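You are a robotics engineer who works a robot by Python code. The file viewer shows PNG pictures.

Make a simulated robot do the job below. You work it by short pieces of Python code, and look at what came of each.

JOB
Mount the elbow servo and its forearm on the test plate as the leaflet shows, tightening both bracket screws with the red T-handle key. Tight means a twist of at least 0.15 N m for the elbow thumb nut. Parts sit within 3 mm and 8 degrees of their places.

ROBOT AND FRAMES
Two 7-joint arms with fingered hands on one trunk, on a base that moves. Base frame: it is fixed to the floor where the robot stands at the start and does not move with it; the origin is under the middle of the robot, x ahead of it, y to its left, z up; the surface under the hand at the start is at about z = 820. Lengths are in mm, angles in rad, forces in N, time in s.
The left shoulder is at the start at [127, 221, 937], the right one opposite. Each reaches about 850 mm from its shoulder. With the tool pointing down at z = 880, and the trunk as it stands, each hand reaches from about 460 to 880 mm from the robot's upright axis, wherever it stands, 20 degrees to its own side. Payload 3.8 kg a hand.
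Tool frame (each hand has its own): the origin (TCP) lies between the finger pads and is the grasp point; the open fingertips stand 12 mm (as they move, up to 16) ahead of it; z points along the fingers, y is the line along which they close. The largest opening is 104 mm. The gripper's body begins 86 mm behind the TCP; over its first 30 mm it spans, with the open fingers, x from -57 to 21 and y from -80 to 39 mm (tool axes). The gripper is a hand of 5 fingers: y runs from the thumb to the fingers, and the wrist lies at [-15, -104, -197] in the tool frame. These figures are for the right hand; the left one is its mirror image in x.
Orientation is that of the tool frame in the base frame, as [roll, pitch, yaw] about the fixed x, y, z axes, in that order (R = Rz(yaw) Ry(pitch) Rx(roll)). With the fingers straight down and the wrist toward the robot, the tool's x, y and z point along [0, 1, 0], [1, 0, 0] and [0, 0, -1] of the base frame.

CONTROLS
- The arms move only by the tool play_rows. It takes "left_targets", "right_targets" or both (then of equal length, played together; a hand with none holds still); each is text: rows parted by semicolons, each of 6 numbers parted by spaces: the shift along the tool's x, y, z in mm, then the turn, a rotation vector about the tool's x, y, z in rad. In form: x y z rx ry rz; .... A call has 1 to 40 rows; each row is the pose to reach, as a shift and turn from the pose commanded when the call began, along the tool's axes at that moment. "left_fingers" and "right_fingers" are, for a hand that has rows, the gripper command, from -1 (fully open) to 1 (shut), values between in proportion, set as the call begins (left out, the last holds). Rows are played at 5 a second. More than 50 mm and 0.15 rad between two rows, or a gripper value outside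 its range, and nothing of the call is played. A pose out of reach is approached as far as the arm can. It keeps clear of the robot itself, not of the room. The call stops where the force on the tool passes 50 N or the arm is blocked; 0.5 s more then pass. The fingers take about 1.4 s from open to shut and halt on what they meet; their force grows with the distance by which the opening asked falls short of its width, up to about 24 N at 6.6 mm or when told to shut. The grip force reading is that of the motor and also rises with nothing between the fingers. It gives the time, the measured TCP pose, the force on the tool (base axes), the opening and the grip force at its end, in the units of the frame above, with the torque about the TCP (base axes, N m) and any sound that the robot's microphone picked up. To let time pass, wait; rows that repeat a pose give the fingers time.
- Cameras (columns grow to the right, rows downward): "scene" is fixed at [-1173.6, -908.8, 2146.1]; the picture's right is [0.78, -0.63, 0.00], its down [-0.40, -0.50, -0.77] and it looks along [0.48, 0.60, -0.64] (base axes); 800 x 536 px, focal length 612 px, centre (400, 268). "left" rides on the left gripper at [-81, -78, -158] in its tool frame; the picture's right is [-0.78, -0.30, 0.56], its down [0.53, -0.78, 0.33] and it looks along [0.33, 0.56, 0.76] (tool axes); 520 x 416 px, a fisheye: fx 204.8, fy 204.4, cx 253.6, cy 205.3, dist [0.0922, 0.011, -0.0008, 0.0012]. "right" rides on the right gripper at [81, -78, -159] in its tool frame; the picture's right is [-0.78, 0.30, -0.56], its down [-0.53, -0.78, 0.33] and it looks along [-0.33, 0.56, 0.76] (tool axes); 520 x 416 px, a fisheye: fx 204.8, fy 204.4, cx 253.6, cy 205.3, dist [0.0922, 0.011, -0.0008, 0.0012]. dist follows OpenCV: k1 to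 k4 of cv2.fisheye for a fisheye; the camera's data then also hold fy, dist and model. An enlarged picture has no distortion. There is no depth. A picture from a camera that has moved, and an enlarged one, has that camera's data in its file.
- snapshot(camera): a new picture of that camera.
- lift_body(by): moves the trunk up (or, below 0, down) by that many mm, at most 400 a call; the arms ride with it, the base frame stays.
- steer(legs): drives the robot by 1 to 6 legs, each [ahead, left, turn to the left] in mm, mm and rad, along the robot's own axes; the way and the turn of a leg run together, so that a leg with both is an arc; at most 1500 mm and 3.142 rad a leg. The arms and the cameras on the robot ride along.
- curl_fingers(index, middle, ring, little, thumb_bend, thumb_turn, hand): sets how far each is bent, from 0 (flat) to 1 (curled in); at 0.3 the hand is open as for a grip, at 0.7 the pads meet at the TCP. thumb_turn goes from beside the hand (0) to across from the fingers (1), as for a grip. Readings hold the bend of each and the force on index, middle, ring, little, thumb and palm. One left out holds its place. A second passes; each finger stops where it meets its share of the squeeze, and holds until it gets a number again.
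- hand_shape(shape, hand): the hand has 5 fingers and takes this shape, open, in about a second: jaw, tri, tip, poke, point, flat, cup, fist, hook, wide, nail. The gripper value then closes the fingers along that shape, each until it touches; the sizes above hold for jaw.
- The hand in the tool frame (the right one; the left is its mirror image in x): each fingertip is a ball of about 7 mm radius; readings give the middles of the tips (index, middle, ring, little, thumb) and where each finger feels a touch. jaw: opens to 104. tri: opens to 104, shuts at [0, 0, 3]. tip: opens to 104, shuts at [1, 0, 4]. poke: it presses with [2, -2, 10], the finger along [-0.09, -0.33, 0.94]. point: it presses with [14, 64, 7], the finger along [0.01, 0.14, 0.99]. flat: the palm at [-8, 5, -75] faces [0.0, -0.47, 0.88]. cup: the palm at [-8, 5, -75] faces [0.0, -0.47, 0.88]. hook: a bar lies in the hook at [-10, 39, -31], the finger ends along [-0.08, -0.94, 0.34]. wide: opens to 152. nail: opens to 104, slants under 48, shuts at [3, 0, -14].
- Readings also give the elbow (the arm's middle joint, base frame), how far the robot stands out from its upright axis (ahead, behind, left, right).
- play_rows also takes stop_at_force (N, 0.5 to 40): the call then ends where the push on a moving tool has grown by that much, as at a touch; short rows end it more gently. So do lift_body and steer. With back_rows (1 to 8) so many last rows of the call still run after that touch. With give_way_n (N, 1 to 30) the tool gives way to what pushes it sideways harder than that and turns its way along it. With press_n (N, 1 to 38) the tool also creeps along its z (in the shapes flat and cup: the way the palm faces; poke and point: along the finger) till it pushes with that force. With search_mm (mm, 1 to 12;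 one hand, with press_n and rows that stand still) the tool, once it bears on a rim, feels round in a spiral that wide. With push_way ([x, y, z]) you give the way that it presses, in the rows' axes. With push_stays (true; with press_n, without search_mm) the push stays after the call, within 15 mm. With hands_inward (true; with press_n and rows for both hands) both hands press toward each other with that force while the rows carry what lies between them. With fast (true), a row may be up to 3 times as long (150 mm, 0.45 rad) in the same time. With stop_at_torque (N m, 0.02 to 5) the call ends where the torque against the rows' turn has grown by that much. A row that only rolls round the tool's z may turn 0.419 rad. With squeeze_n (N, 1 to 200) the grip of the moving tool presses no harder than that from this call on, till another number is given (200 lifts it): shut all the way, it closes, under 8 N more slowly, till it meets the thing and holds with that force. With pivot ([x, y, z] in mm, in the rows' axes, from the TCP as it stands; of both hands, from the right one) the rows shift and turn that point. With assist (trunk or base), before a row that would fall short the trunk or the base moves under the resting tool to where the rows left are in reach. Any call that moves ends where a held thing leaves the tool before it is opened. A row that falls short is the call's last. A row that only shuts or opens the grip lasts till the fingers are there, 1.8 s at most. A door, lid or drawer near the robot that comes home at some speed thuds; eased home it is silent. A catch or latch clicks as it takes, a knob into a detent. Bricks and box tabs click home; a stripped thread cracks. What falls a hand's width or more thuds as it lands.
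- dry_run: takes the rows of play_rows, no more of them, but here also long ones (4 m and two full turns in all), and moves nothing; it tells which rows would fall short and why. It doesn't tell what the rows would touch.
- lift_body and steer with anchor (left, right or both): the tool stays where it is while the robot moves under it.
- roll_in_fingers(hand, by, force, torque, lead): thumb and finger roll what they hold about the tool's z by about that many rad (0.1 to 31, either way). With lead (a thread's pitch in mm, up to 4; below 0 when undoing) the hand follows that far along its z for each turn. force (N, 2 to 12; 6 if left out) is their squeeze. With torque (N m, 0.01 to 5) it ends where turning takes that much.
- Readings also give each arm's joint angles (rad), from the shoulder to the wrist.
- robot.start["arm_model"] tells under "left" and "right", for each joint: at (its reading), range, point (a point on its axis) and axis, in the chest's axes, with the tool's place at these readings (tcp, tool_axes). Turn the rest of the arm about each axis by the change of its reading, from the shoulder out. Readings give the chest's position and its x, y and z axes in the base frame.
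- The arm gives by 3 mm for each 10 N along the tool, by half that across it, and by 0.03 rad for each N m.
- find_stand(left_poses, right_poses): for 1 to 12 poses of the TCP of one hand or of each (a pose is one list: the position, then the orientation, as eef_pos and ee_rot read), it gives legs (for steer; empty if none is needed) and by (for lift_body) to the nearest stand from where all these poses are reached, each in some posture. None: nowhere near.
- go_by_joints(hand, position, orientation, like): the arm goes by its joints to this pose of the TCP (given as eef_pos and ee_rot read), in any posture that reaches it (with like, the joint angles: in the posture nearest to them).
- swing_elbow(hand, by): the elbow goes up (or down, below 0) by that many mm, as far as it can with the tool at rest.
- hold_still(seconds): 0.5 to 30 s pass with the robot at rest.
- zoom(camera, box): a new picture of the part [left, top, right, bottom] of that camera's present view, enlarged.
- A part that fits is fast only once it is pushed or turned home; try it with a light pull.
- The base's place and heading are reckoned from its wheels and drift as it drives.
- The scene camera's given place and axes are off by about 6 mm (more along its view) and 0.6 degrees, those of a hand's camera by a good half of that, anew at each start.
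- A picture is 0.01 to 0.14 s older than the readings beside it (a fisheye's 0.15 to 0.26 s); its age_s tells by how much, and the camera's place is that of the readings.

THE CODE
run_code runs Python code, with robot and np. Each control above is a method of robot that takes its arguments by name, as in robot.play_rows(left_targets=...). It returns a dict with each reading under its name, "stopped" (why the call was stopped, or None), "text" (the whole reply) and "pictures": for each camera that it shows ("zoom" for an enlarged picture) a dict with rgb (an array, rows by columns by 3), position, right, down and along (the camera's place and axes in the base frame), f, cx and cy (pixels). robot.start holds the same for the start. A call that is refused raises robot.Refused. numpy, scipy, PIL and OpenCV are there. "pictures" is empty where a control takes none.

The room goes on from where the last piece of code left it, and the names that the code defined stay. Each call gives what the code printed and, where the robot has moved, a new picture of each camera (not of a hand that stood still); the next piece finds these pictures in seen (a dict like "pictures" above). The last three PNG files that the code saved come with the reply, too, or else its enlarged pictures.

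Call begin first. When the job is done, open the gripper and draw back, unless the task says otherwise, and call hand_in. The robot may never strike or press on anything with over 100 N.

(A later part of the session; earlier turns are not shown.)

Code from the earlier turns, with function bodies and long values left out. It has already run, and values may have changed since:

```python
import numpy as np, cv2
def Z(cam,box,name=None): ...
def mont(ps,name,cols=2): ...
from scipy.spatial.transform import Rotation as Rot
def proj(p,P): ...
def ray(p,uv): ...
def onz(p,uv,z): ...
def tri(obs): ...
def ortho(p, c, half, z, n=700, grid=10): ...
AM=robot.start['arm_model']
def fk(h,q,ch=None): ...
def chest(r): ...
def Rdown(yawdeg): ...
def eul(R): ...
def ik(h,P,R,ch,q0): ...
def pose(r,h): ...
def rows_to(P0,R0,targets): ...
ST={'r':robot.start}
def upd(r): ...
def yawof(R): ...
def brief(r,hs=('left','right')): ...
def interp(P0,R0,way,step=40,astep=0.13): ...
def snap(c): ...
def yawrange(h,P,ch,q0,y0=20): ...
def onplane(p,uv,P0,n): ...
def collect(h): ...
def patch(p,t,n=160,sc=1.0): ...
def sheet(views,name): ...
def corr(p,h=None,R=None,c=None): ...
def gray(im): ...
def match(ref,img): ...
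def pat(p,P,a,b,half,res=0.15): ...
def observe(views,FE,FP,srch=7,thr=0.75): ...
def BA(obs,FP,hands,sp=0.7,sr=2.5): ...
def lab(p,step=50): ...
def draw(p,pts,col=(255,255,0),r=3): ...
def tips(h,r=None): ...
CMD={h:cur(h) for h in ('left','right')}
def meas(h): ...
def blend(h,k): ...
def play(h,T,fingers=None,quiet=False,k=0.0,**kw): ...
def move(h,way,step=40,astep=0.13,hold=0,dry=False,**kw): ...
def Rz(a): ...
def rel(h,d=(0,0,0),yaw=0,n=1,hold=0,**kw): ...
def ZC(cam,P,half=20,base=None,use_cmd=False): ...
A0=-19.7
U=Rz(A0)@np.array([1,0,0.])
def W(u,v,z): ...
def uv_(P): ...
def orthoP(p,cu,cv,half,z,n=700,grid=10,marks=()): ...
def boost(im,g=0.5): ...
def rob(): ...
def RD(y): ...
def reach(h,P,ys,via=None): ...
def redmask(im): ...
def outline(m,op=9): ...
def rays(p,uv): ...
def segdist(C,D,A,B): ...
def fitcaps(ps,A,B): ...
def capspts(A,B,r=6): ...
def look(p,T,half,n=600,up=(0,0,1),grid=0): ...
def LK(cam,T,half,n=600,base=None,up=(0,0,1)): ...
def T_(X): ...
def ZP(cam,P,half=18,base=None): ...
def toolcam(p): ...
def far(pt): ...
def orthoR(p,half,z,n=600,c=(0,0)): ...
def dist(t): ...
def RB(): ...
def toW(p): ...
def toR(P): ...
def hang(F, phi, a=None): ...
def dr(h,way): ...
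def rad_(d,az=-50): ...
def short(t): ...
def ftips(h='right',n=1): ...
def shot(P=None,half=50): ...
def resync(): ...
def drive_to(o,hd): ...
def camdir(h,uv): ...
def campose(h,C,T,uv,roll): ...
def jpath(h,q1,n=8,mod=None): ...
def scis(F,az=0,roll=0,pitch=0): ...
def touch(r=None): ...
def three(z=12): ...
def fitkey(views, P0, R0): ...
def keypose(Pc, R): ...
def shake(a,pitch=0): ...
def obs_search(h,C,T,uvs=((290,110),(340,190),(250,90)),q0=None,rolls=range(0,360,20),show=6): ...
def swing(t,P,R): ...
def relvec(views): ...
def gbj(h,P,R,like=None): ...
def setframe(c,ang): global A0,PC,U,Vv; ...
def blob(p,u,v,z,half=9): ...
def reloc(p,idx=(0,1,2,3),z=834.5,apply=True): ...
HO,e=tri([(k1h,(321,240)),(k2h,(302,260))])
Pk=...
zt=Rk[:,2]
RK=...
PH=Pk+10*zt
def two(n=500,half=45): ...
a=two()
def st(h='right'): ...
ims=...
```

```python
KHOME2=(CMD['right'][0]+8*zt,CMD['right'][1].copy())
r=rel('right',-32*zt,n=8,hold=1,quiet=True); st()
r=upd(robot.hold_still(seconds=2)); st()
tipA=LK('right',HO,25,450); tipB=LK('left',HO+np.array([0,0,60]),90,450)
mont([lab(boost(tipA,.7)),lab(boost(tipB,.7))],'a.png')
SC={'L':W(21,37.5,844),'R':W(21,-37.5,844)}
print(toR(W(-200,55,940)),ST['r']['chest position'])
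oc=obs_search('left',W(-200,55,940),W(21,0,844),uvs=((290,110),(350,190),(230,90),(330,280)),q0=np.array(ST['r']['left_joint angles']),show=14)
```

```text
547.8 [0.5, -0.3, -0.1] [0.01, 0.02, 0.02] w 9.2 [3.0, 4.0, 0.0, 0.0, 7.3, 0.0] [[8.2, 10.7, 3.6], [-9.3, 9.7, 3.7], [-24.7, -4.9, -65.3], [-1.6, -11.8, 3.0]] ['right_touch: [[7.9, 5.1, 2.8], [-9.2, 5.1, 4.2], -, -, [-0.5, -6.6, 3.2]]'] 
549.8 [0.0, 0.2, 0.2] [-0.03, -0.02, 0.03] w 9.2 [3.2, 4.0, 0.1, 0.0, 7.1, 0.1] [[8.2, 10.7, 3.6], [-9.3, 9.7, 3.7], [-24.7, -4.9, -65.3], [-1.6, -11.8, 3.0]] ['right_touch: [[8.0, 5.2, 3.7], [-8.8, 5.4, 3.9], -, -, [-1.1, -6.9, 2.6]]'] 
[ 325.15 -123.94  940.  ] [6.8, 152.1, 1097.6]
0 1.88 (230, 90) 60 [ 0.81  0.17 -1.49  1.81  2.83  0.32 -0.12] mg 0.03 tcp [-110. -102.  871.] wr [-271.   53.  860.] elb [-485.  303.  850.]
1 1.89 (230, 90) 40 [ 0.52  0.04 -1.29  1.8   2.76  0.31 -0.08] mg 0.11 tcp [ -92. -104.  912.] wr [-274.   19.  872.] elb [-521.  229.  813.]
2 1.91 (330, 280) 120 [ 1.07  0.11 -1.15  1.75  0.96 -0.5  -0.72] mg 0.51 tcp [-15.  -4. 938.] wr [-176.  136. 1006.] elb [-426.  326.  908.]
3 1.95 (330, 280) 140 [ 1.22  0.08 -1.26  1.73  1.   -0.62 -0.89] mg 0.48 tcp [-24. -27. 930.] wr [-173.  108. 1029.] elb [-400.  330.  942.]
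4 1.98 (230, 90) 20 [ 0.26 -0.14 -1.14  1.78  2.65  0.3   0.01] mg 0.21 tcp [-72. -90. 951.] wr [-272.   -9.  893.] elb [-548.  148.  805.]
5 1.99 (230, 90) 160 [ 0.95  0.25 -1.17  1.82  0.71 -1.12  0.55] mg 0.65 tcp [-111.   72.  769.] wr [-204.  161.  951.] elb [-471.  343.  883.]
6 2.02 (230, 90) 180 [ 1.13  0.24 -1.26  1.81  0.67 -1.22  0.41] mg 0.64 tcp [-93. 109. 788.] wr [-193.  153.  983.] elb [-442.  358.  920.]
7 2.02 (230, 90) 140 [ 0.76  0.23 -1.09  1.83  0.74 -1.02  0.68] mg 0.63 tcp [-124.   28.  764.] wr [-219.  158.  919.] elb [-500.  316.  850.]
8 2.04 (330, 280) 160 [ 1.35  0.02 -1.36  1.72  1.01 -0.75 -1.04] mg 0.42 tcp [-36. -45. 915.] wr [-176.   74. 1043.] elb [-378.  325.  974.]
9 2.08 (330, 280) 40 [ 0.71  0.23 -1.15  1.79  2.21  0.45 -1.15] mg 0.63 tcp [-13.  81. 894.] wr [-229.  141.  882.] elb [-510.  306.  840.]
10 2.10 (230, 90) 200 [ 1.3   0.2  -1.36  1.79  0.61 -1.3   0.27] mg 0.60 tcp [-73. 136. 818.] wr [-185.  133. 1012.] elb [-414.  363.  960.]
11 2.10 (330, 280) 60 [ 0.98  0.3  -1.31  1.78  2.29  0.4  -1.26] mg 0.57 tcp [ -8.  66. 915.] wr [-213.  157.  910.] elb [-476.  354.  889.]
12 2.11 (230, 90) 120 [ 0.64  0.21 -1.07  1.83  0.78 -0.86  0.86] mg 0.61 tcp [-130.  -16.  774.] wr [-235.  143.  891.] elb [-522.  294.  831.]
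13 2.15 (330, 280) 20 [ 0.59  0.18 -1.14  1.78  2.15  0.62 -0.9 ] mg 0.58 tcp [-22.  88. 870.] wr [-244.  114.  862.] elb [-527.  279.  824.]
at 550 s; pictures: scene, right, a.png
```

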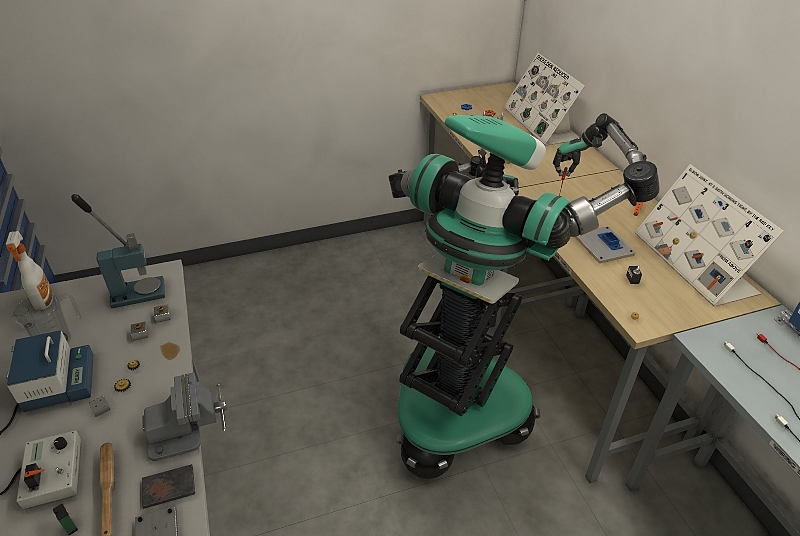

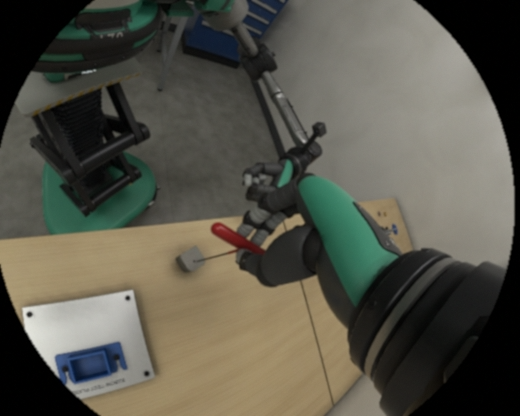

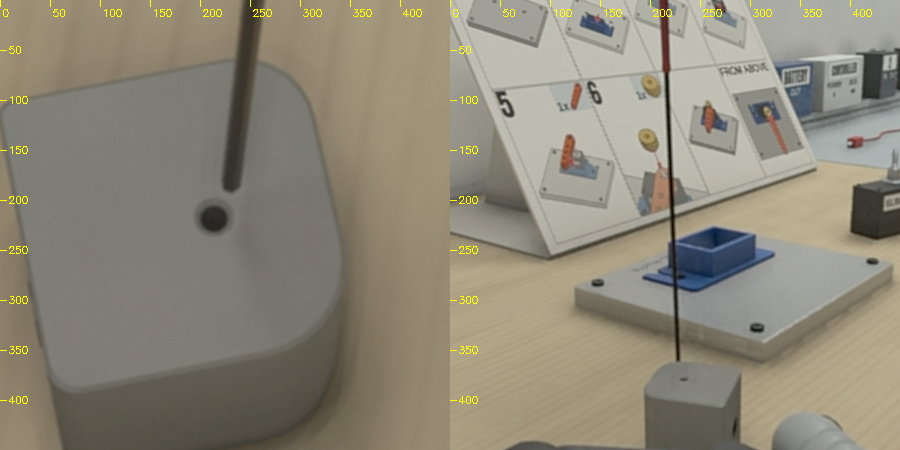

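```python
HP=[(np.array(p,float),r_) for p,r_ in [((15,-104,-197),50),((15,-55,-135),45),((10,0,-80),45),((10,15,-30),38),((40,10,-45),25),((-25,-20,-50),30),((-20,18,-20),15),((-81,-78,-165),28)]]
def clear_left(P,R,avoid,edge=-182,top=826):
    m=1e9
    for p,r_ in HP:
        X=uv_(P+R@p); du=edge-X[0]; dz=X[2]-top
        d=max(du,dz) if min(du,dz)<0 else np.hypot(du,dz); m=min(m,d-r_)
        for (c,rad,z0,z1) in avoid:
            dh=np.hypot(X[0]-c[0],X[1]-c[1])-rad; dv=max(z0-X[2],X[2]-z1); d=max(dh,dv) if min(dh,dv)<0 else np.hypot(dh,dv); m=min(m,d-r_)
        Y=toR(P+R@p); m=min(m,np.hypot(Y[0],Y[1]*0.8)-215-r_)
    return m
def obs_rand(T,avoid,box,n=6000,need=22,top=8,seed=0,maxik=40,dmin=0):
    rng=np.random.default_rng(seed); c=[]; ch=chest(ST['r']); q0=np.array(ST['r']['left_joint angles']); rg=np.array(AM['left']['range']); sh=ch[0]+ch[1]@np.array(AM['left']['point'][1])
    for i in range(n):
        C=W(*[rng.uniform(*b) for b in box]); a=rng.uniform(-1.9,0.9); rr=rng.uniform(70,150); uv=(253.6+rr*np.cos(a),205.3+rr*np.sin(a)); roll=rng.uniform(0,360)
        P,R=campose('left',C,T,uv,roll)
        if not 280<np.linalg.norm(P+R@HP[0][0]-sh)<600: continue
        cl=clear_left(P,R,avoid)
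        if cl>need: c.append((max(dmin,np.linalg.norm(C-T)),C,uv,roll,P,R,cl))
    c.sort(key=lambda a:a[0]); out=[]
    for D,C,uv,roll,P,R,cl in c[:maxik]:
        q,e=ik('left',P,R,ch,q0); mg=np.minimum(q-rg[:,0],rg[:,1]-q).min()
        if e<0.02 and mg>0.15:
            out.append((P,R,q)); print(len(out)-1,'D %.0f'%D,'cam',uv_(C).round(),np.round(uv),'cl %.0f'%cl,'tcp',uv_(P).round(),q,'mg %.2f'%mg)
            if len(out)>=top: break
    print(len(c)); return out
AV=[((21,0),175,826,1030),((21,0),200,1030,1400),((-97,186),30,826,865)]
oc=obs_rand(W(21,0,844),AV,((-300,-150),(10,75),(890,1010)))
```

```text
0
at 550 s; pictures: none, as the robot has not moved
```

```python
AV=[((21,0),110,826,1030),((21,0),170,1030,1400),((-97,186),30,826,865)]
oc=obs_rand(W(21,0,844),AV,((-300,-120),(10,160),(890,1050)),n=15000,need=15,top=10,maxik=50)
```

```text
0 D 256 cam [-215.   22.  942.] [389. 172.] cl 17 tcp [-68. 135. 884.] [ 0.65  0.21 -1.13  2.08 -0.53 -1.08  0.9 ] mg 0.43
1 D 257 cam [-212.   43.  945.] [324.  73.] cl 19 tcp [-68. 166. 901.] [ 1.3   0.23 -1.39  2.02  0.09 -1.47  0.46] mg 0.50
2 D 258 cam [-164.  136.  960.] [323.  84.] cl 17 tcp [ 11. 182. 891.] [ 1.25  0.25 -1.15  1.69  0.65 -0.93 -0.19] mg 0.65
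3 D 259 cam [-180.  113.  962.] [225.  66.] cl 18 tcp [-138.  -74.  931.] [ 0.42  0.12 -1.    1.93  1.17 -0.58  1.6 ] mg 0.52
4 D 264 cam [-143.  150.  986.] [363. 104.] cl 29 tcp [-159.  -28.  911.] [ 1.03  0.35 -1.2   2.06  1.29 -0.97  2.63] mg 0.37
5 D 266 cam [-193.  137.  923.] [298.  74.] cl 16 tcp [-143.  -50.  938.] [ 0.19  0.06 -0.88  2.04  1.06 -0.7   2.01] mg 0.46
6 D 266 cam [-132.  153.  998.] [385. 146.] cl 18 tcp [ 32. 175. 898.] [ 1.24  0.23 -1.06  1.53  0.94 -0.78 -0.06] mg 0.63
7 D 267 cam [-215.   21.  966.] [382. 184.] cl 17 tcp [-73. 127. 887.] [ 0.69  0.2  -1.12  2.11 -0.42 -1.17  0.95] mg 0.41
8 D 269 cam [-187.  140.  941.] [399. 218.] cl 20 tcp [  4. 156. 909.] [ 0.59  0.11 -0.66  1.76  0.89 -0.43 -0.41] mg 0.51
9 D 269 cam [-129.  149. 1011.] [343. 102.] cl 16 tcp [ -7. 187. 865.] [ 1.42  0.23 -1.22  1.48  1.1  -1.04  0.05] mg 0.64
591
at 550 s; pictures: none, as the robot has not moved
```

```python
r=move('right',[(CMD['right'][0]+np.array([0,0,15]),CMD['right'][1]),(W(21,37.5,1035),RD(150))],step=25,hold=1); st()
PL,RL,qL=oc[3]
way=[(W(-240,200,960),jpath('left',qL,2)[0][1]),(PL+np.array([0,0,25])-40*U,RL),(PL,RL)]
for P,R in interp(*CMD['left'],way): print(uv_(P).round(),round(clear_left(P,R,AV)),end='; ')
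t=dr('left',way); print(t)
if 'every row' in t:
    r=move('left',way,hold=1); print(r['left_joint angles']); st()
    mont([lab(boost(LK('left',SC['L']+np.array([0,0,15]),35),.6)),lab(boost(LK('right',SC['L']+np.array([0,0,15]),35),.6))],'a.png')
```

```text
t552.0 right [ 519.4   -1.7 1037.3] yaw 127.6 z [0.005, 0.006, -1.0] F [-0.1, 0.0, 0.3] T [0.01, 0.03, 0.02] w 9.2 g 9.1 ff [3.1, 3.9, 0.0, 0.0, 7.1, 0.1]
   err [ 0.26 -0.4   2.3 ] [ 5.5 -4.6 -1.7]
552.0 [-0.1, 0.0, 0.3] [0.01, 0.03, 0.02] w 9.2 [3.1, 3.9, 0.0, 0.0, 7.1, 0.1] [[8.2, 10.7, 3.6], [-9.3, 9.7, 3.7], [-24.7, -4.9, -65.3], [-1.6, -11.8, 3.0]] ['right_touch: [[7.4, 4.7, 4.0], [-8.7, 5.5, 4.7], -, -, [-1.1, -7.5, 3.1]]'] 
[-232.  266.  907.] 36; [-234.  250.  920.] 47; [-236.  233.  933.] 60; [-238.  217.  947.] 73; [-240.  200.  960.] 87; [-232.  166.  959.] 82; [-225.  131.  959.] 77; [-217.   97.  958.] 71; [-209.   63.  958.] 65; [-201.   29.  957.] 60; [-194.   -6.  957.] 52; [-186.  -40.  956.] 28; [-178.  -74.  956.] 5; [-158.  -74.  943.] 22; [-138.  -74.  931.] 18; every row is in reach
t555.9 left [330.4 -44.4 930.8] yaw -32.4 z [-0.158, -0.883, 0.441] F [-0.9, -0.3, -0.2] T [0.01, -0.02, 0.02] w 96.3 g 0.0 ff [0.1, 0.1, 0.1, 0.1, 0.0, 0.1]
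   err [ 1.01 -0.4  -0.04] [ 0.7 -0.6  3.2]
[1.421, 0.276, -1.847, 1.943, 2.026, 0.298, 1.524]
555.9 [0.3, -0.4, -0.5] [0.03, -0.01, 0.0] w 9.2 [3.2, 3.9, 0.0, 0.0, 7.1, 0.1] [[8.2, 10.7, 3.6], [-9.3, 9.7, 3.7], [-24.7, -4.9, -65.3], [-1.6, -11.8, 3.0]] ['right_touch: [[7.8, 4.8, 4.1], [-8.9, 4.9, 3.6], -, -, [-0.8, -7.3, 3.6]]']
at 556 s; pictures: scene, right, left, a.png
```

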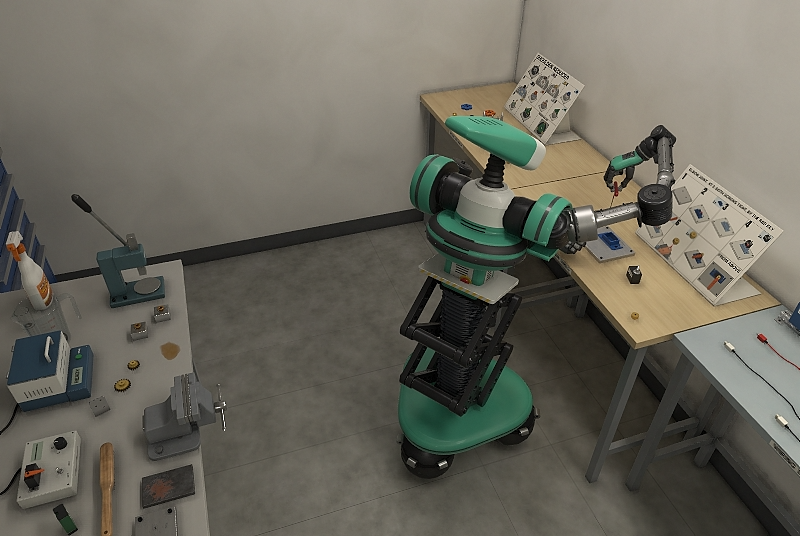

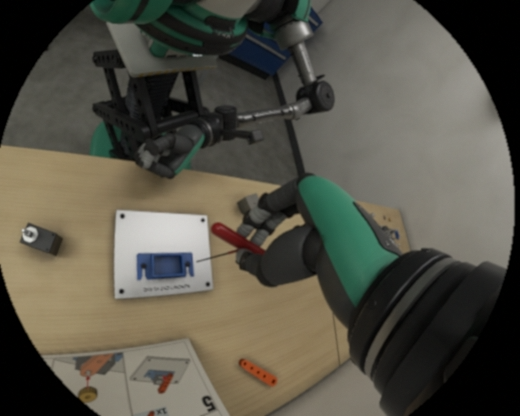

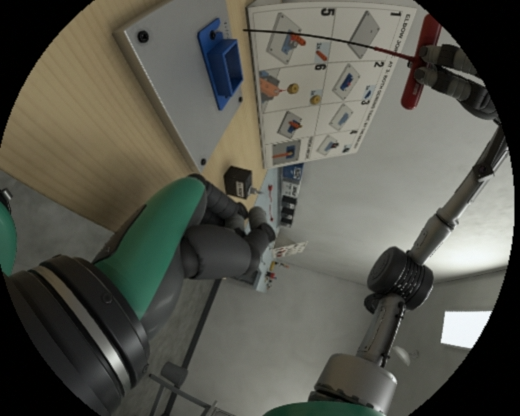

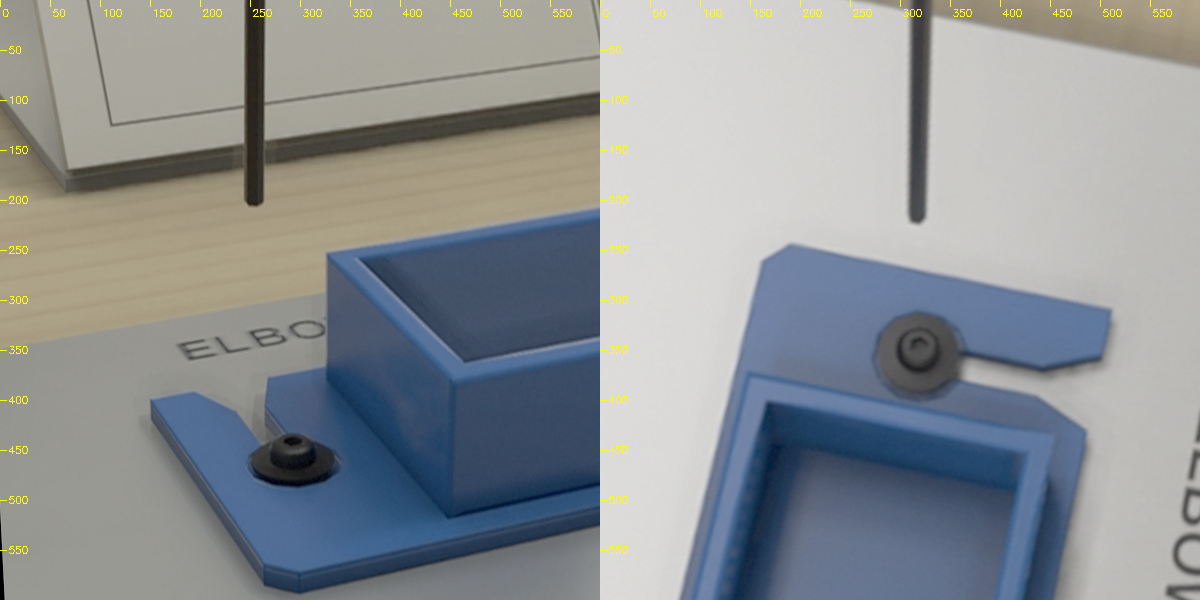

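```python
import inspect
T=SC['L']+[0,0,15]
a=LK('left',T,35); b=LK('right',T,35)
mont([a,b],'v.png'); st()
print(uv_(a['position']),a['position'],uv_(b['position']),b['position'])
print(robot.start['pictures'].keys())
mont([snap('left'),snap('right'),snap('scene')],'w.png',3)
```

```text
555.9 [0.3, -0.4, -0.5] [0.03, -0.01, 0.0] w 9.2 [3.2, 3.9, 0.0, 0.0, 7.1, 0.1] [[8.2, 10.7, 3.6], [-9.3, 9.7, 3.7], [-24.7, -4.9, -65.3], [-1.6, -11.8, 3.0]] ['right_touch: [[7.8, 4.8, 4.1], [-8.9, 4.9, 3.6], -, -, [-0.8, -7.3, 3.6]]'] 
[-179.56  114.23  962.1 ] [362.8 145.9 962.1] [  45.12  -73.21 1200.49] [ 499.37 -112.87 1200.49]
dict_keys(['scene', 'right', 'left'])
at 556 s; pictures: v.png
```

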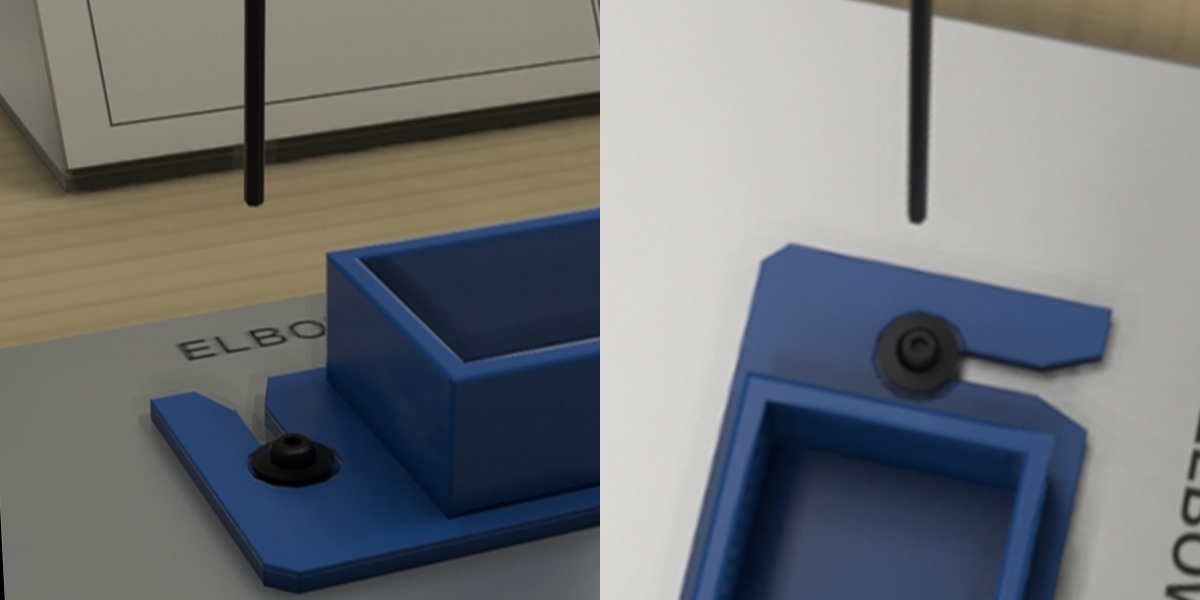

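```python
d,res=relvec([(a,(254,204),(293,441),SC['L']+[0,0,15]),(b,(318,219),(319,346),SC['L']+[0,0,15])])
print(d,res)
rel('right',d+[0,0,8],n=3,hold=2)
T=SC['L']+[0,0,4]
a=LK('left',T,14); b=LK('right',T,14)
mont([boost(a['rgb']) if False else a,b],'v.png'); st()
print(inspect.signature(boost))
```

```text
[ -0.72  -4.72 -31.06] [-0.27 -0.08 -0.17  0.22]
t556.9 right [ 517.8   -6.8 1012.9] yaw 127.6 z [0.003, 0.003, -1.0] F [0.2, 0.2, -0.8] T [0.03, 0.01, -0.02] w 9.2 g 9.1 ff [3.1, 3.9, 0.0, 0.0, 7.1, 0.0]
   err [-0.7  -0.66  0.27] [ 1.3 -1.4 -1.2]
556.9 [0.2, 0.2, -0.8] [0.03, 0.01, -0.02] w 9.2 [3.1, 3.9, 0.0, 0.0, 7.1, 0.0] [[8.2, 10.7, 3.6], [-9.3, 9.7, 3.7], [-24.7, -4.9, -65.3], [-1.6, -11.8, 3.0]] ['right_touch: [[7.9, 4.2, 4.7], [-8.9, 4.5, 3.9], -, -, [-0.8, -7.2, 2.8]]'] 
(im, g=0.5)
at 557 s; pictures: scene, right, v.png
```

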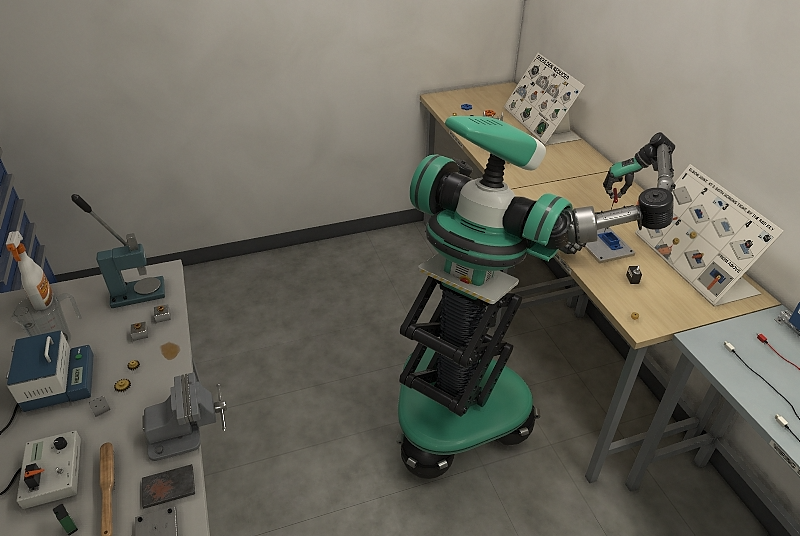

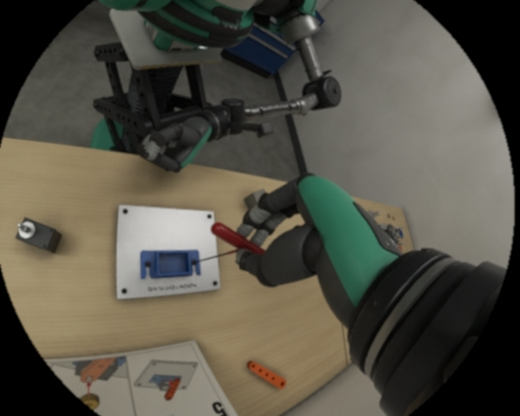

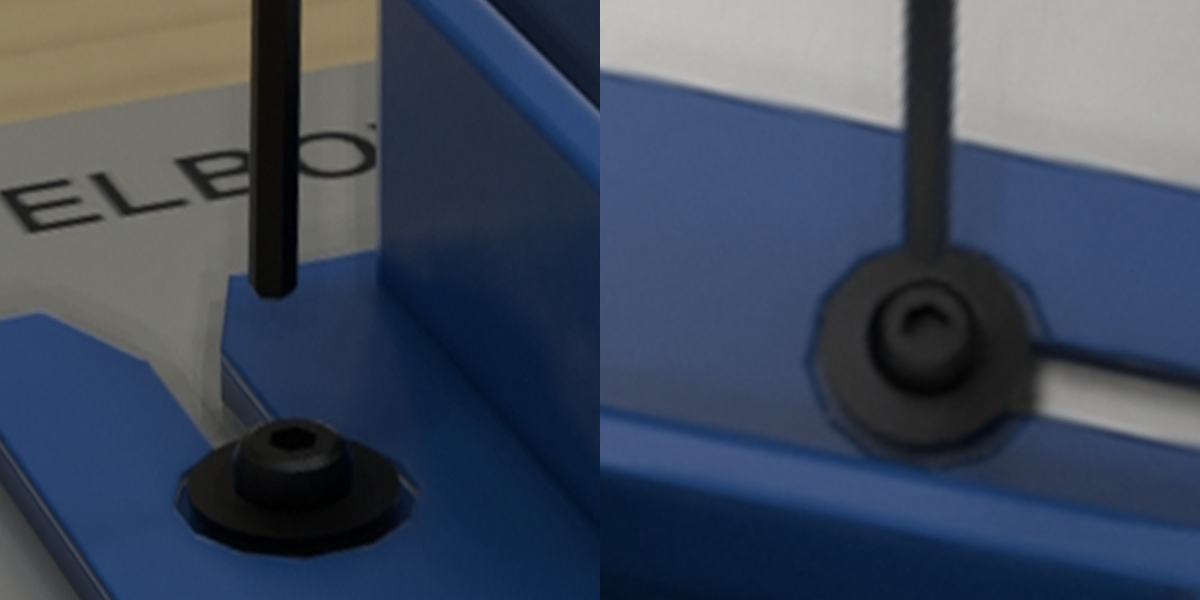

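```python
d,res=relvec([(a,(273,290),(292,438),T),(b,(327,247),(326,323),T)])
print(d,res)
rel('right',d+[0,0,2.5],n=2,hold=2)
def two(s='L',half=7,dz=0,name='v.png',g=0.55,n=600):
    T=SC[s]+[0,0,dz]
    global a,b
    a=LK('left',T+OFFL,half,n); b=LK('right',T+OFFR,half,n)
    mont([boost(a['rgb'],g),boost(b['rgb'],g+0.15)],name); st()
OFFL=(292-299.5)*a['mm']*a['right']+(438-299.5)*a['mm']*a['down']+[0,0,4]
OFFR=(326-299.5)*b['mm']*b['right']+(323-299.5)*b['mm']*b['down']+[0,0,4]
print(OFFL,OFFR)
two()
```

```text
[-0.22 -0.89 -8.03] [-0.07 -0.02 -0.04  0.05]
t557.8 right [ 517.    -6.5 1006.3] yaw 127.6 z [0.003, 0.003, -1.0] F [0.0, 0.6, -0.1] T [-0.02, 0.01, 0.03] w 9.2 g 8.6 ff [3.2, 4.0, 0.0, 0.0, 7.1, 0.0]
   err [-1.28  0.53 -0.8 ] [ 1.3 -1.4 -1.2]
[-1.97  2.33 -1.71] [ 1.03 -1.24  3.63]
557.8 [0.0, 0.6, -0.1] [-0.02, 0.01, 0.03] w 9.2 [3.2, 4.0, 0.0, 0.0, 7.1, 0.0] [[8.2, 10.7, 3.6], [-9.3, 9.7, 3.7], [-24.7, -4.9, -65.3], [-1.6, -11.8, 3.0]] ['right_touch: [[8.5, 4.5, 3.2], [-9.2, 4.4, 4.1], -, -, [-1.1, -7.1, 2.4]]']
at 558 s; pictures: scene, right, v.png
```

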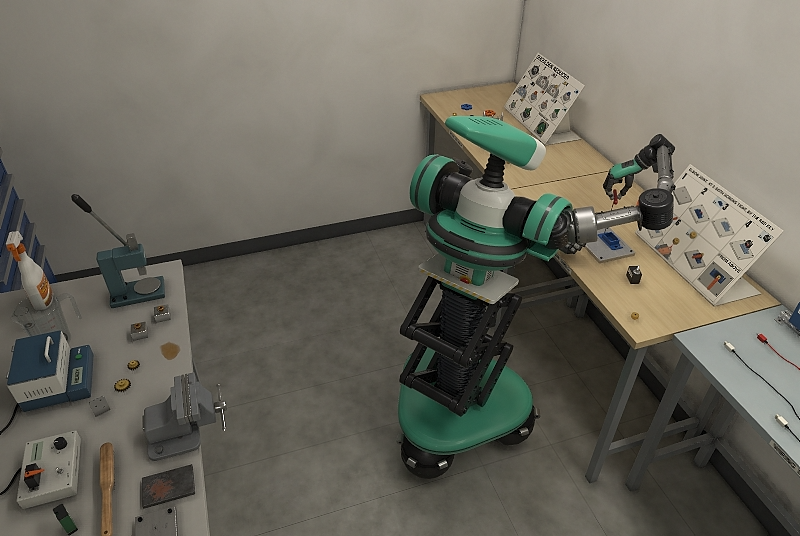

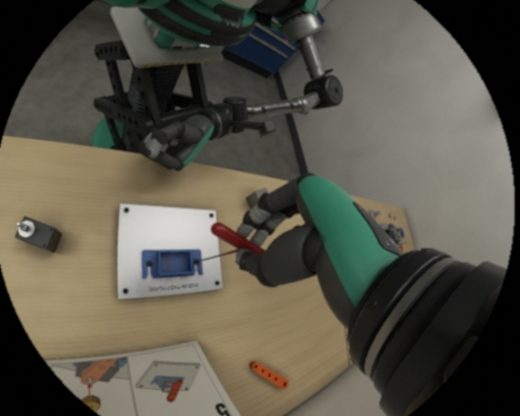

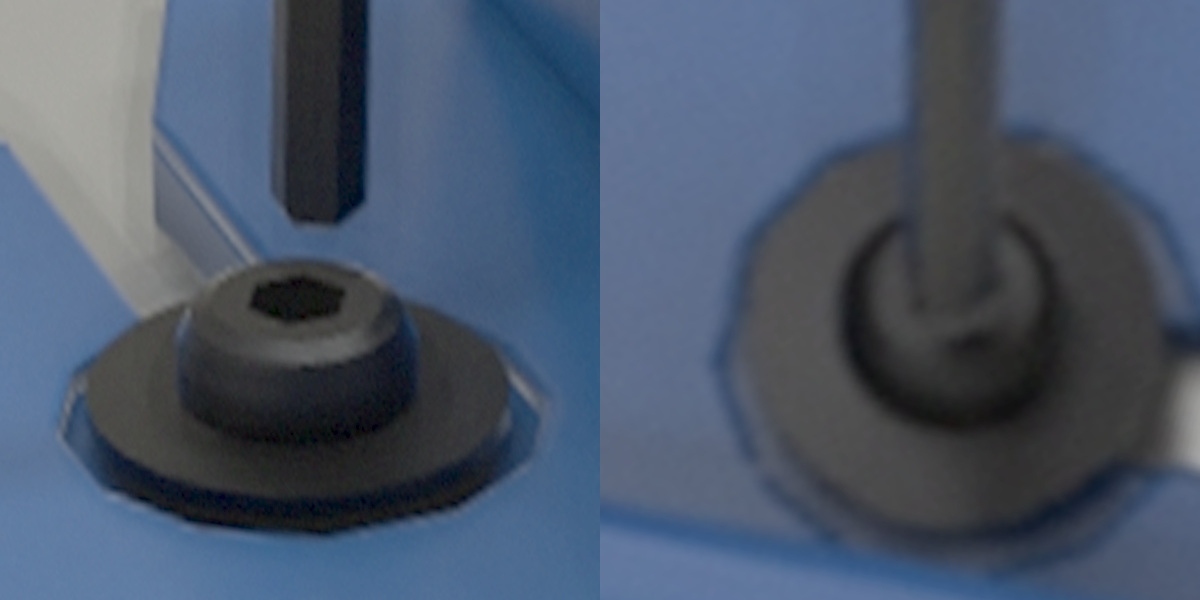

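```python
d,res=relvec([(a,(319,209),(298,298),SC['L']),(b,(352,298),(349,300),SC['L'])])
print(d,res)
d=np.array([0,0,0.])+(298-319)*a['mm']*a['right']
rel('right',d+[0,0,-1.0],yaw=-14,n=2,hold=2)
two()
```

```text
[ 0.04  0.69 -2.13] [-0.04 -0.01 -0.03  0.03]
t558.8 right [ 517.5   -5.7 1005. ] yaw 113.8 z [0.002, -0.002, -1.0] F [1.1, -0.1, -0.4] T [0.0, 0.01, 0.02] w 9.2 g 9.3 ff [3.2, 3.9, 0.0, 0.0, 7.1, 0.0]
   err [-1.11  0.97 -1.1 ] [-3.3 -0.2  3.2]
558.8 [1.1, -0.1, -0.4] [0.0, 0.01, 0.02] w 9.2 [3.2, 3.9, 0.0, 0.0, 7.1, 0.0] [[8.2, 10.7, 3.6], [-9.3, 9.7, 3.7], [-24.7, -4.9, -65.3], [-1.6, -11.8, 3.0]] ['right_touch: [[8.0, 5.1, 4.8], [-9.0, 4.9, 3.9], -, -, [-0.9, -7.2, 3.0]]']
at 559 s; pictures: scene, right, v.png
```

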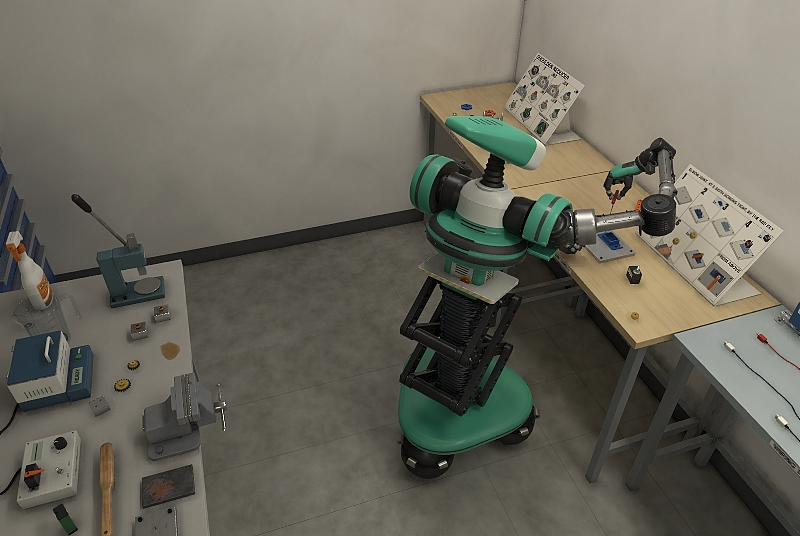

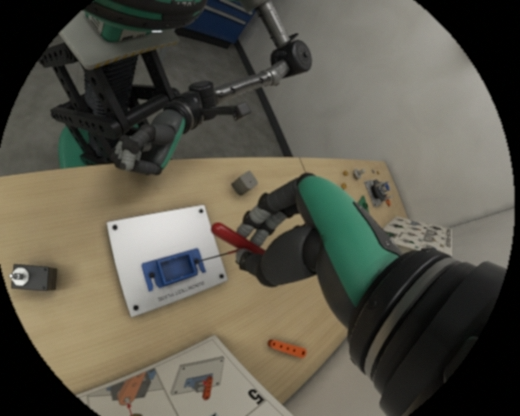

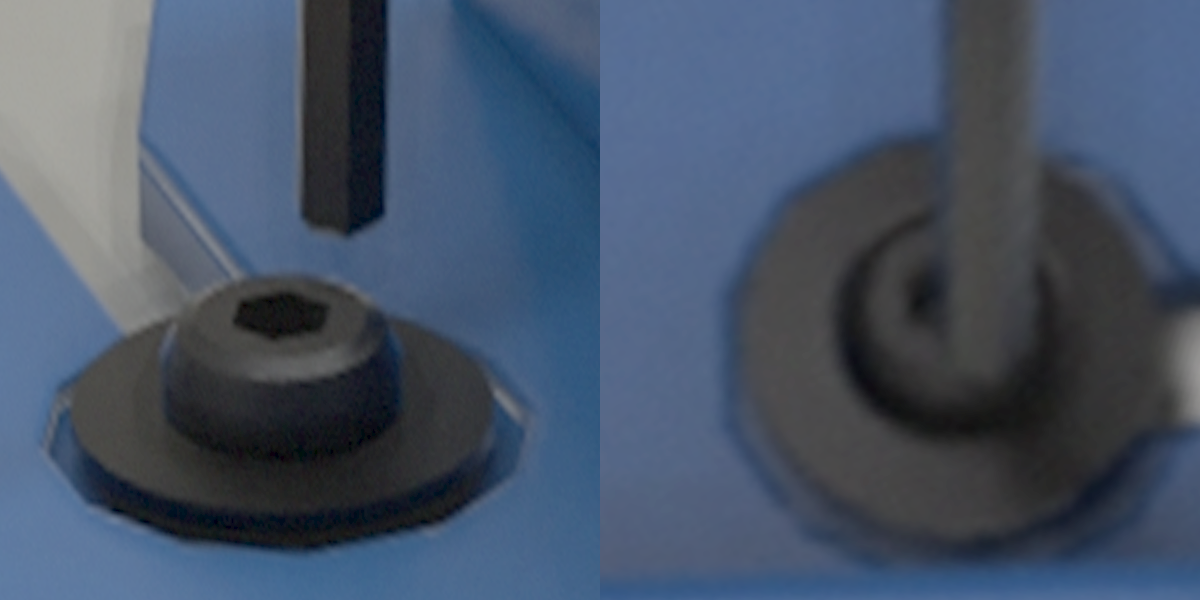

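```python
d,res=relvec([(a,(343,220),(282,315),SC['L']),(b,(388,350),(346,299),SC['L'])])
print(d,res)
rel('right',[0,0,15],n=2,hold=1,quiet=True)
Pc,Rc=CMD['right']; print(Pc,yawof(Rc)-A0 if abs(A0)>1 else None,A0)
CALV=[]
def cal(y):
    move('right',(Pc,RD(y)),hold=3,quiet=True,k=0.0)
    T=SC['L']+[0,0,10]
    a=LK('left',T+OFFL,22,450); b=LK('right',T+OFFR,22,450)
    CALV.append((y,a,b,meas('right'))); st()
for y in (136,196,76,16,-44): cal(y)
mont([boost(c[1]['rgb'],0.7) for c in CALV[:4]]+[c[2] for c in CALV[:4]],'v.png',4)
mont([boost(CALV[4][1]['rgb'],0.7),CALV[4][2]],'v2.png',2)
```

```text
[-0.14  2.11 -1.69] [-0.01 -0.   -0.    0.01]
[ 518.61   -6.67 1021.1 ] 135.97103809865595 -22.34035285856108
560.3 [0.1, 0.7, -0.3] [-0.05, -0.02, 0.02] w 9.2 [3.1, 3.9, 0.0, 0.0, 7.1, 0.0] [[8.2, 10.7, 3.6], [-9.3, 9.7, 3.7], [-24.7, -4.9, -65.3], [-1.6, -11.8, 3.0]] ['right_touch: [[7.4, 5.3, 3.3], [-9.7, 5.6, 4.0], -, -, [-1.3, -6.7, 3.3]]'] 
562.9 [0.0, 0.0, 0.8] [0.01, 0.02, 0.01] w 9.2 [3.1, 3.8, 0.0, 0.1, 7.1, 0.1] [[8.2, 10.7, 3.6], [-9.3, 9.7, 3.7], [-24.7, -4.9, -65.3], [-1.6, -11.8, 3.0]] ['right_touch: [[7.9, 4.9, 4.8], [-9.3, 4.8, 3.7], -, -, [-0.5, -7.1, 3.1]]'] 
567.0 [-0.5, -0.6, 0.8] [0.03, 0.0, -0.01] w 9.2 [3.0, 3.8, 0.1, 0.0, 7.0, 0.0] [[8.2, 10.7, 3.6], [-9.3, 9.7, 3.7], [-24.7, -4.9, -65.3], [-1.6, -11.8, 3.0]] ['right_touch: [[7.4, 5.0, 5.3], [-8.5, 4.6, 3.8], -, -, [-0.5, -7.1, 2.8]]'] 
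569.5 [0.3, 1.1, 0.1] [-0.01, -0.01, 0.01] w 9.2 [3.0, 3.9, 0.0, 0.0, 6.9, 0.0] [[8.2, 10.7, 3.6], [-9.3, 9.7, 3.7], [-24.7, -4.9, -65.3], [-1.6, -11.8, 3.0]] ['right_touch: [[8.0, 5.2, 5.2], [-8.6, 4.4, 3.6], -, -, [-0.7, -6.4, 4.3]]'] 
572.0 [1.4, 0.2, -1.0] [-0.03, 0.0, 0.0] w 9.2 [3.0, 3.7, 0.0, 0.0, 6.9, 0.0] [[8.2, 10.7, 3.6], [-9.3, 9.7, 3.7], [-24.7, -4.9, -65.3], [-1.6, -11.8, 3.0]] ['right_touch: [[8.5, 4.5, 4.2], [-9.0, 5.1, 3.9], -, -, [-1.3, -7.4, 4.7]]']
at 572 s; pictures: scene, right, v.png, v2.png
```

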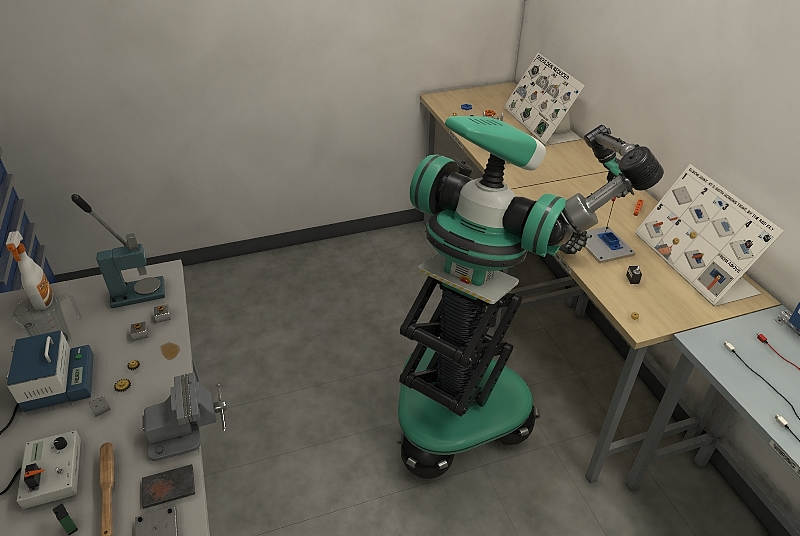

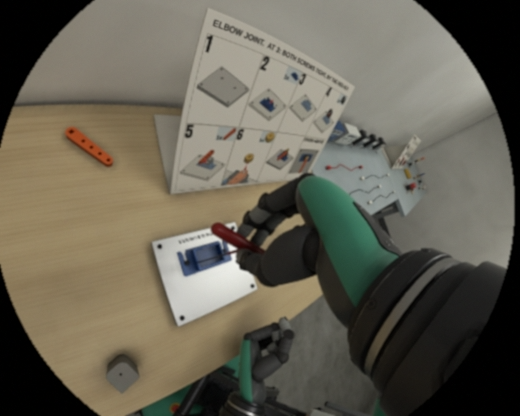

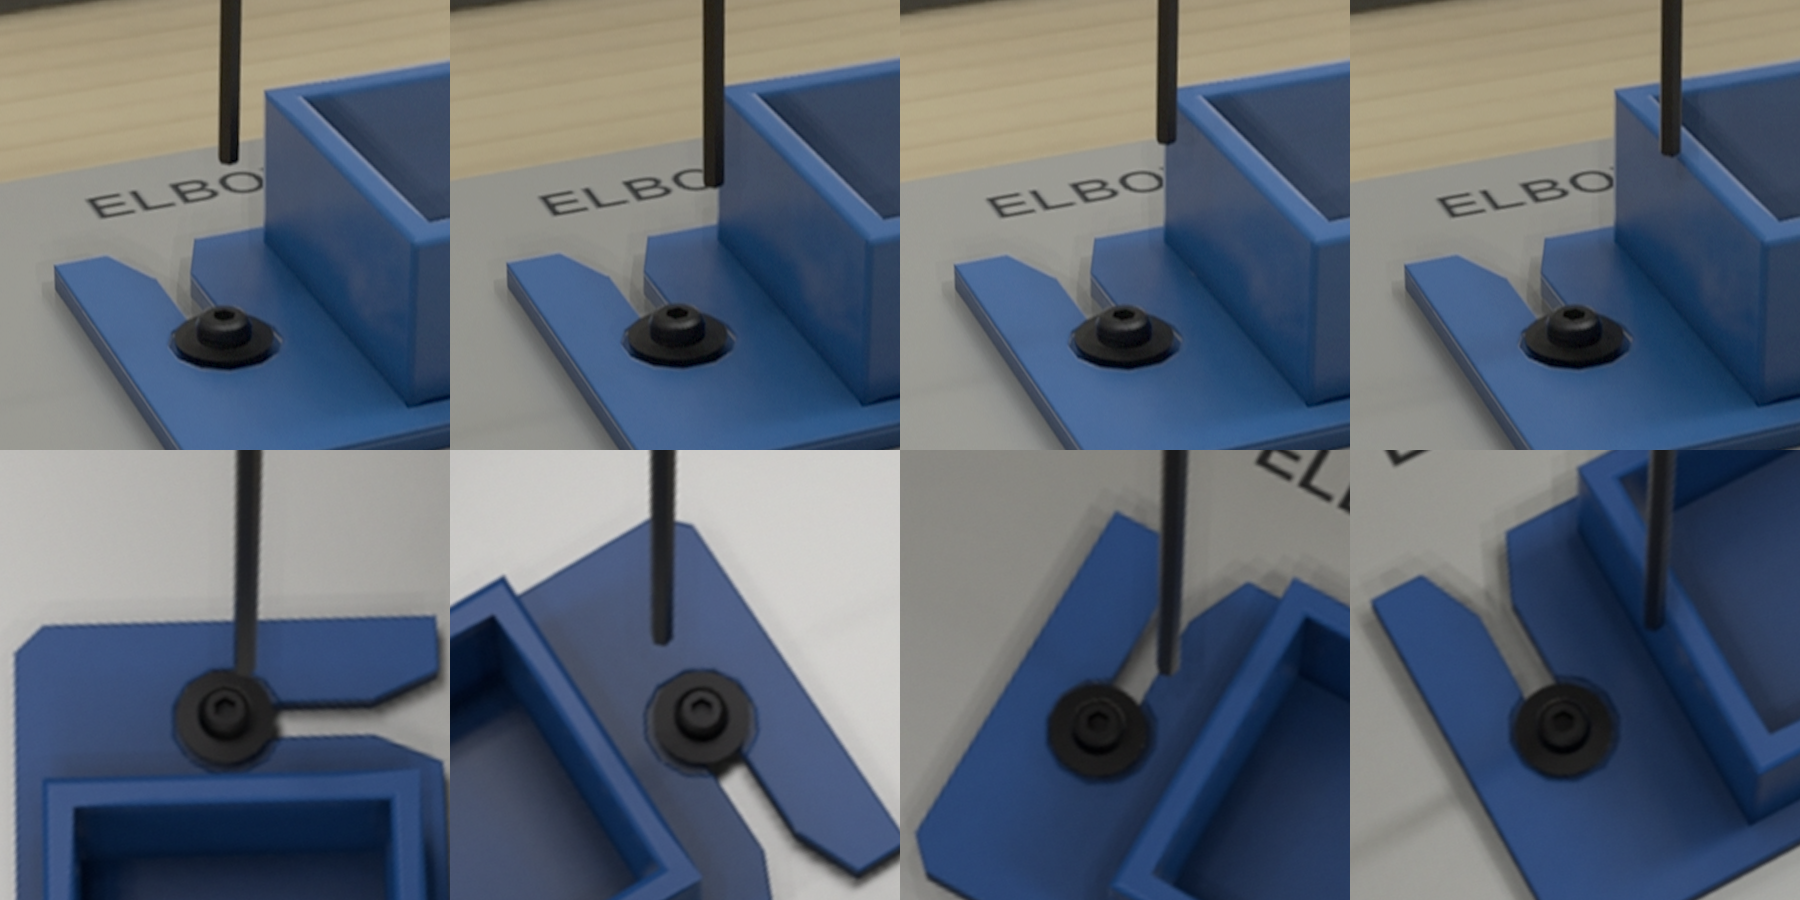

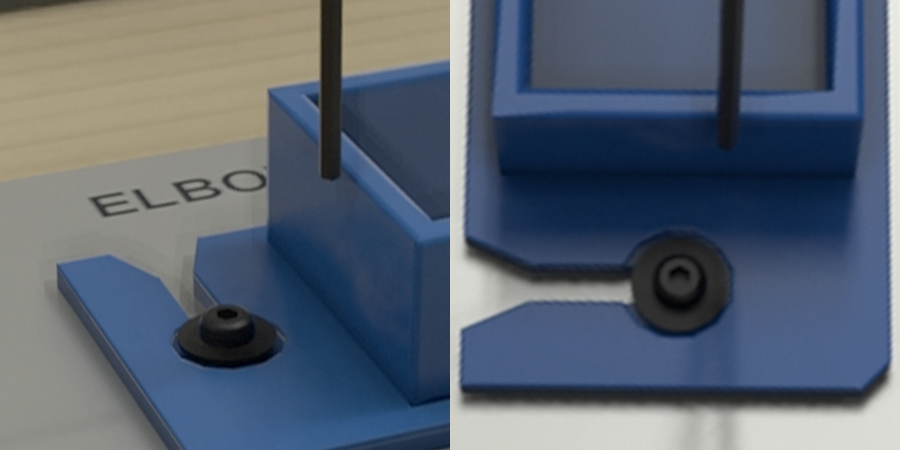

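```python
pk={136:((229,160),(224,315),(245,222),(225,260)),196:((263,183),(227,314),(212,186),(251,259)),76:((266,140),(223,314),(269,217),(198,270)),16:((321,152),(224,315),(305,171),(213,269)),-44:((330,176),(227,314),(278,141),(230,273))}
A=[];B=[];TP={}
for y,a,b,m in CALV:
    p=pk[y]; X=SC['L']+[0,0,10]
    d,res=relvec([(a,p[1],p[0],X),(b,p[3],p[2],X)]); print(y,d,res,m[0]-Pc,Rot.from_matrix(m[1]@RD(y).T).as_rotvec()*1000); TP[y]=d
    R=RD(y); A.append(np.c_[np.eye(2),R[:2,:2]]); B.append(d[:2])
A=np.vstack(A);B=np.concatenate(B); x=np.linalg.lstsq(A,B,rcond=None)[0]; print(x,(A@x-B).reshape(-1,2))
def shaftline(p,y0,y1,x0,w=25):
    g=p['rgb'].astype(float).sum(2); xs=[];ys=[]
    for y in range(y0,y1,2):
        s=g[y,x0-w:x0+w+1]; dk=np.percentile(s,10); 
        l=np.median(s[:5]); r=np.median(s[-5:]); i=np.argmin(s)
        tl=(l+np.median(s[i-3:i+4]))/2; tr=(r+np.median(s[i-3:i+4]))/2
        j=i
        while j>0 and s[j]<tl: j-=1
        xl=j+(tl-s[j])/(s[j+1]-s[j]); j=i
        while j<len(s)-1 and s[j]<tr: j+=1
        xr=j-(tr-s[j])/(s[j-1]-s[j]); xs.append(x0-w+(xl+xr)/2); ys.append(y)
    return np.polyfit(ys,xs,1)
for y,a,b,m in CALV:
    p=pk[y]
    try: print(y,np.degrees(shaftline(a,0,p[0][1]-15,p[0][0],20)[0]).round(2),np.degrees(shaftline(b,0,p[2][1]-15,p[2][0],25)[0]).round(2))
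    except Exception as e: print(y,e)
```

```text
136 [ 1.31 -2.15 16.1 ] [ 0.18  0.06  0.09 -0.17] [-0.51 -0.13  0.1 ] [-1.97 -1.96  4.65]
196 [-4.45 -0.64 16.41] [-0.03 -0.   -0.03  0.01] [-1.11  0.77 -0.7 ] [-2.58  3.9  -0.55]
76 [ 1.03 -6.97 16.51] [ 0.15  0.05 -0.07 -0.14] [-0.81  0.47 -0.4 ] [2.25 2.07 0.67]
16 [-4.   -9.42 16.47] [ 0.06 -0.   -0.06  0.01] [-0.91 -1.13 -0.4 ] [-0.4  -3.57  0.86]
-44 [-7.68 -6.4  16.23] [-0.22  0.08  0.04 -0.23] [-1.21 -0.33 -0.  ] [-2.08 -4.19  1.06]
[-3.58 -4.64 -4.74  0.51] [[-0.75 -0.12]
 [ 0.88  0.78]
 [-0.49 -0.07]
 [ 0.41  0.02]
 [-0.04 -0.61]]
136 -0.79 -1.35
196 -0.01 -0.16
76 -0.77 -2.47
16 -0.92 -2.24
-44 -0.31 -2.4
at 572 s; pictures: none, as the robot has not moved
```

```python
KOFF=np.array([-4.74,0.51,0.])
KS={'L':Pc-np.array([x[0],x[1],16.3])}
res_=(A@x-B).reshape(-1,2); ys=[c[0] for c in CALV]; o=np.argsort(ys)
RES={'L':(np.array(ys)[o],res_[o].copy())}
def kp(s,y,dz=0,d=(0,0,0)):
    yy,rr=RES[s]; c=np.array([np.interp(y,yy,rr[:,0]),np.interp(y,yy,rr[:,1]),dz])
    return (KS[s]+c+np.array(d,float)-RD(y)@KOFF,RD(y))
def ynow():
    return YW['y']
YW={'y':-44}
def kturn(s,y1,dz0,dz1=None,step=12,hold=0,d=(0,0,0),**kw):
    y0=YW['y']; dz1=dz0 if dz1 is None else dz1
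    n=max(1,int(np.ceil(abs(y1-y0)/step)))
    assert abs(y1-y0)<172
    T=[kp(s,y0+(y1-y0)*i/n,dz0+(dz1-dz0)*i/n,d) for i in range(1,n+1)]; T+=[T[-1]]*hold
    r=play('right',T,**kw)
    if r.get('stopped'):
        ym=yawof(meas('right')[1])-A0; ym+=360*np.round(((y0+y1)/2-ym)/360); YW['y']=ym
    else: YW['y']=y1
    return r
move('right',kp('L',-44,16),quiet=True,k=0.0)
kturn('L',76,16,quiet=True); kturn('L',193,16,quiet=True,hold=1)
move('right',kp('L',193,1.8),step=5,hold=3,k=0.0)
two()
```

```text
t579.1 right [ 522.4   -7.  1007.5] yaw 170.5 z [-0.0, -0.004, -1.0] F [-0.5, 0.3, -0.5] T [-0.03, 0.0, 0.0] w 9.1 g 9.3 ff [3.1, 3.6, 0.0, 0.1, 6.7, 0.0]
   err [-0.33 -0.94  0.9 ] [-4.   0.1 -2.2]
579.1 [-0.5, 0.3, -0.5] [-0.03, 0.0, 0.0] w 9.1 [3.1, 3.6, 0.0, 0.1, 6.7, 0.0] [[8.2, 10.7, 3.6], [-9.3, 9.7, 3.7], [-24.7, -4.9, -65.3], [-1.6, -11.8, 3.0]] ['right_touch: [[8.0, 4.8, 3.4], [-9.0, 5.2, 3.9], -, -, [-0.9, -6.9, 3.4]]']
at 579 s; pictures: scene, right, v.png
```

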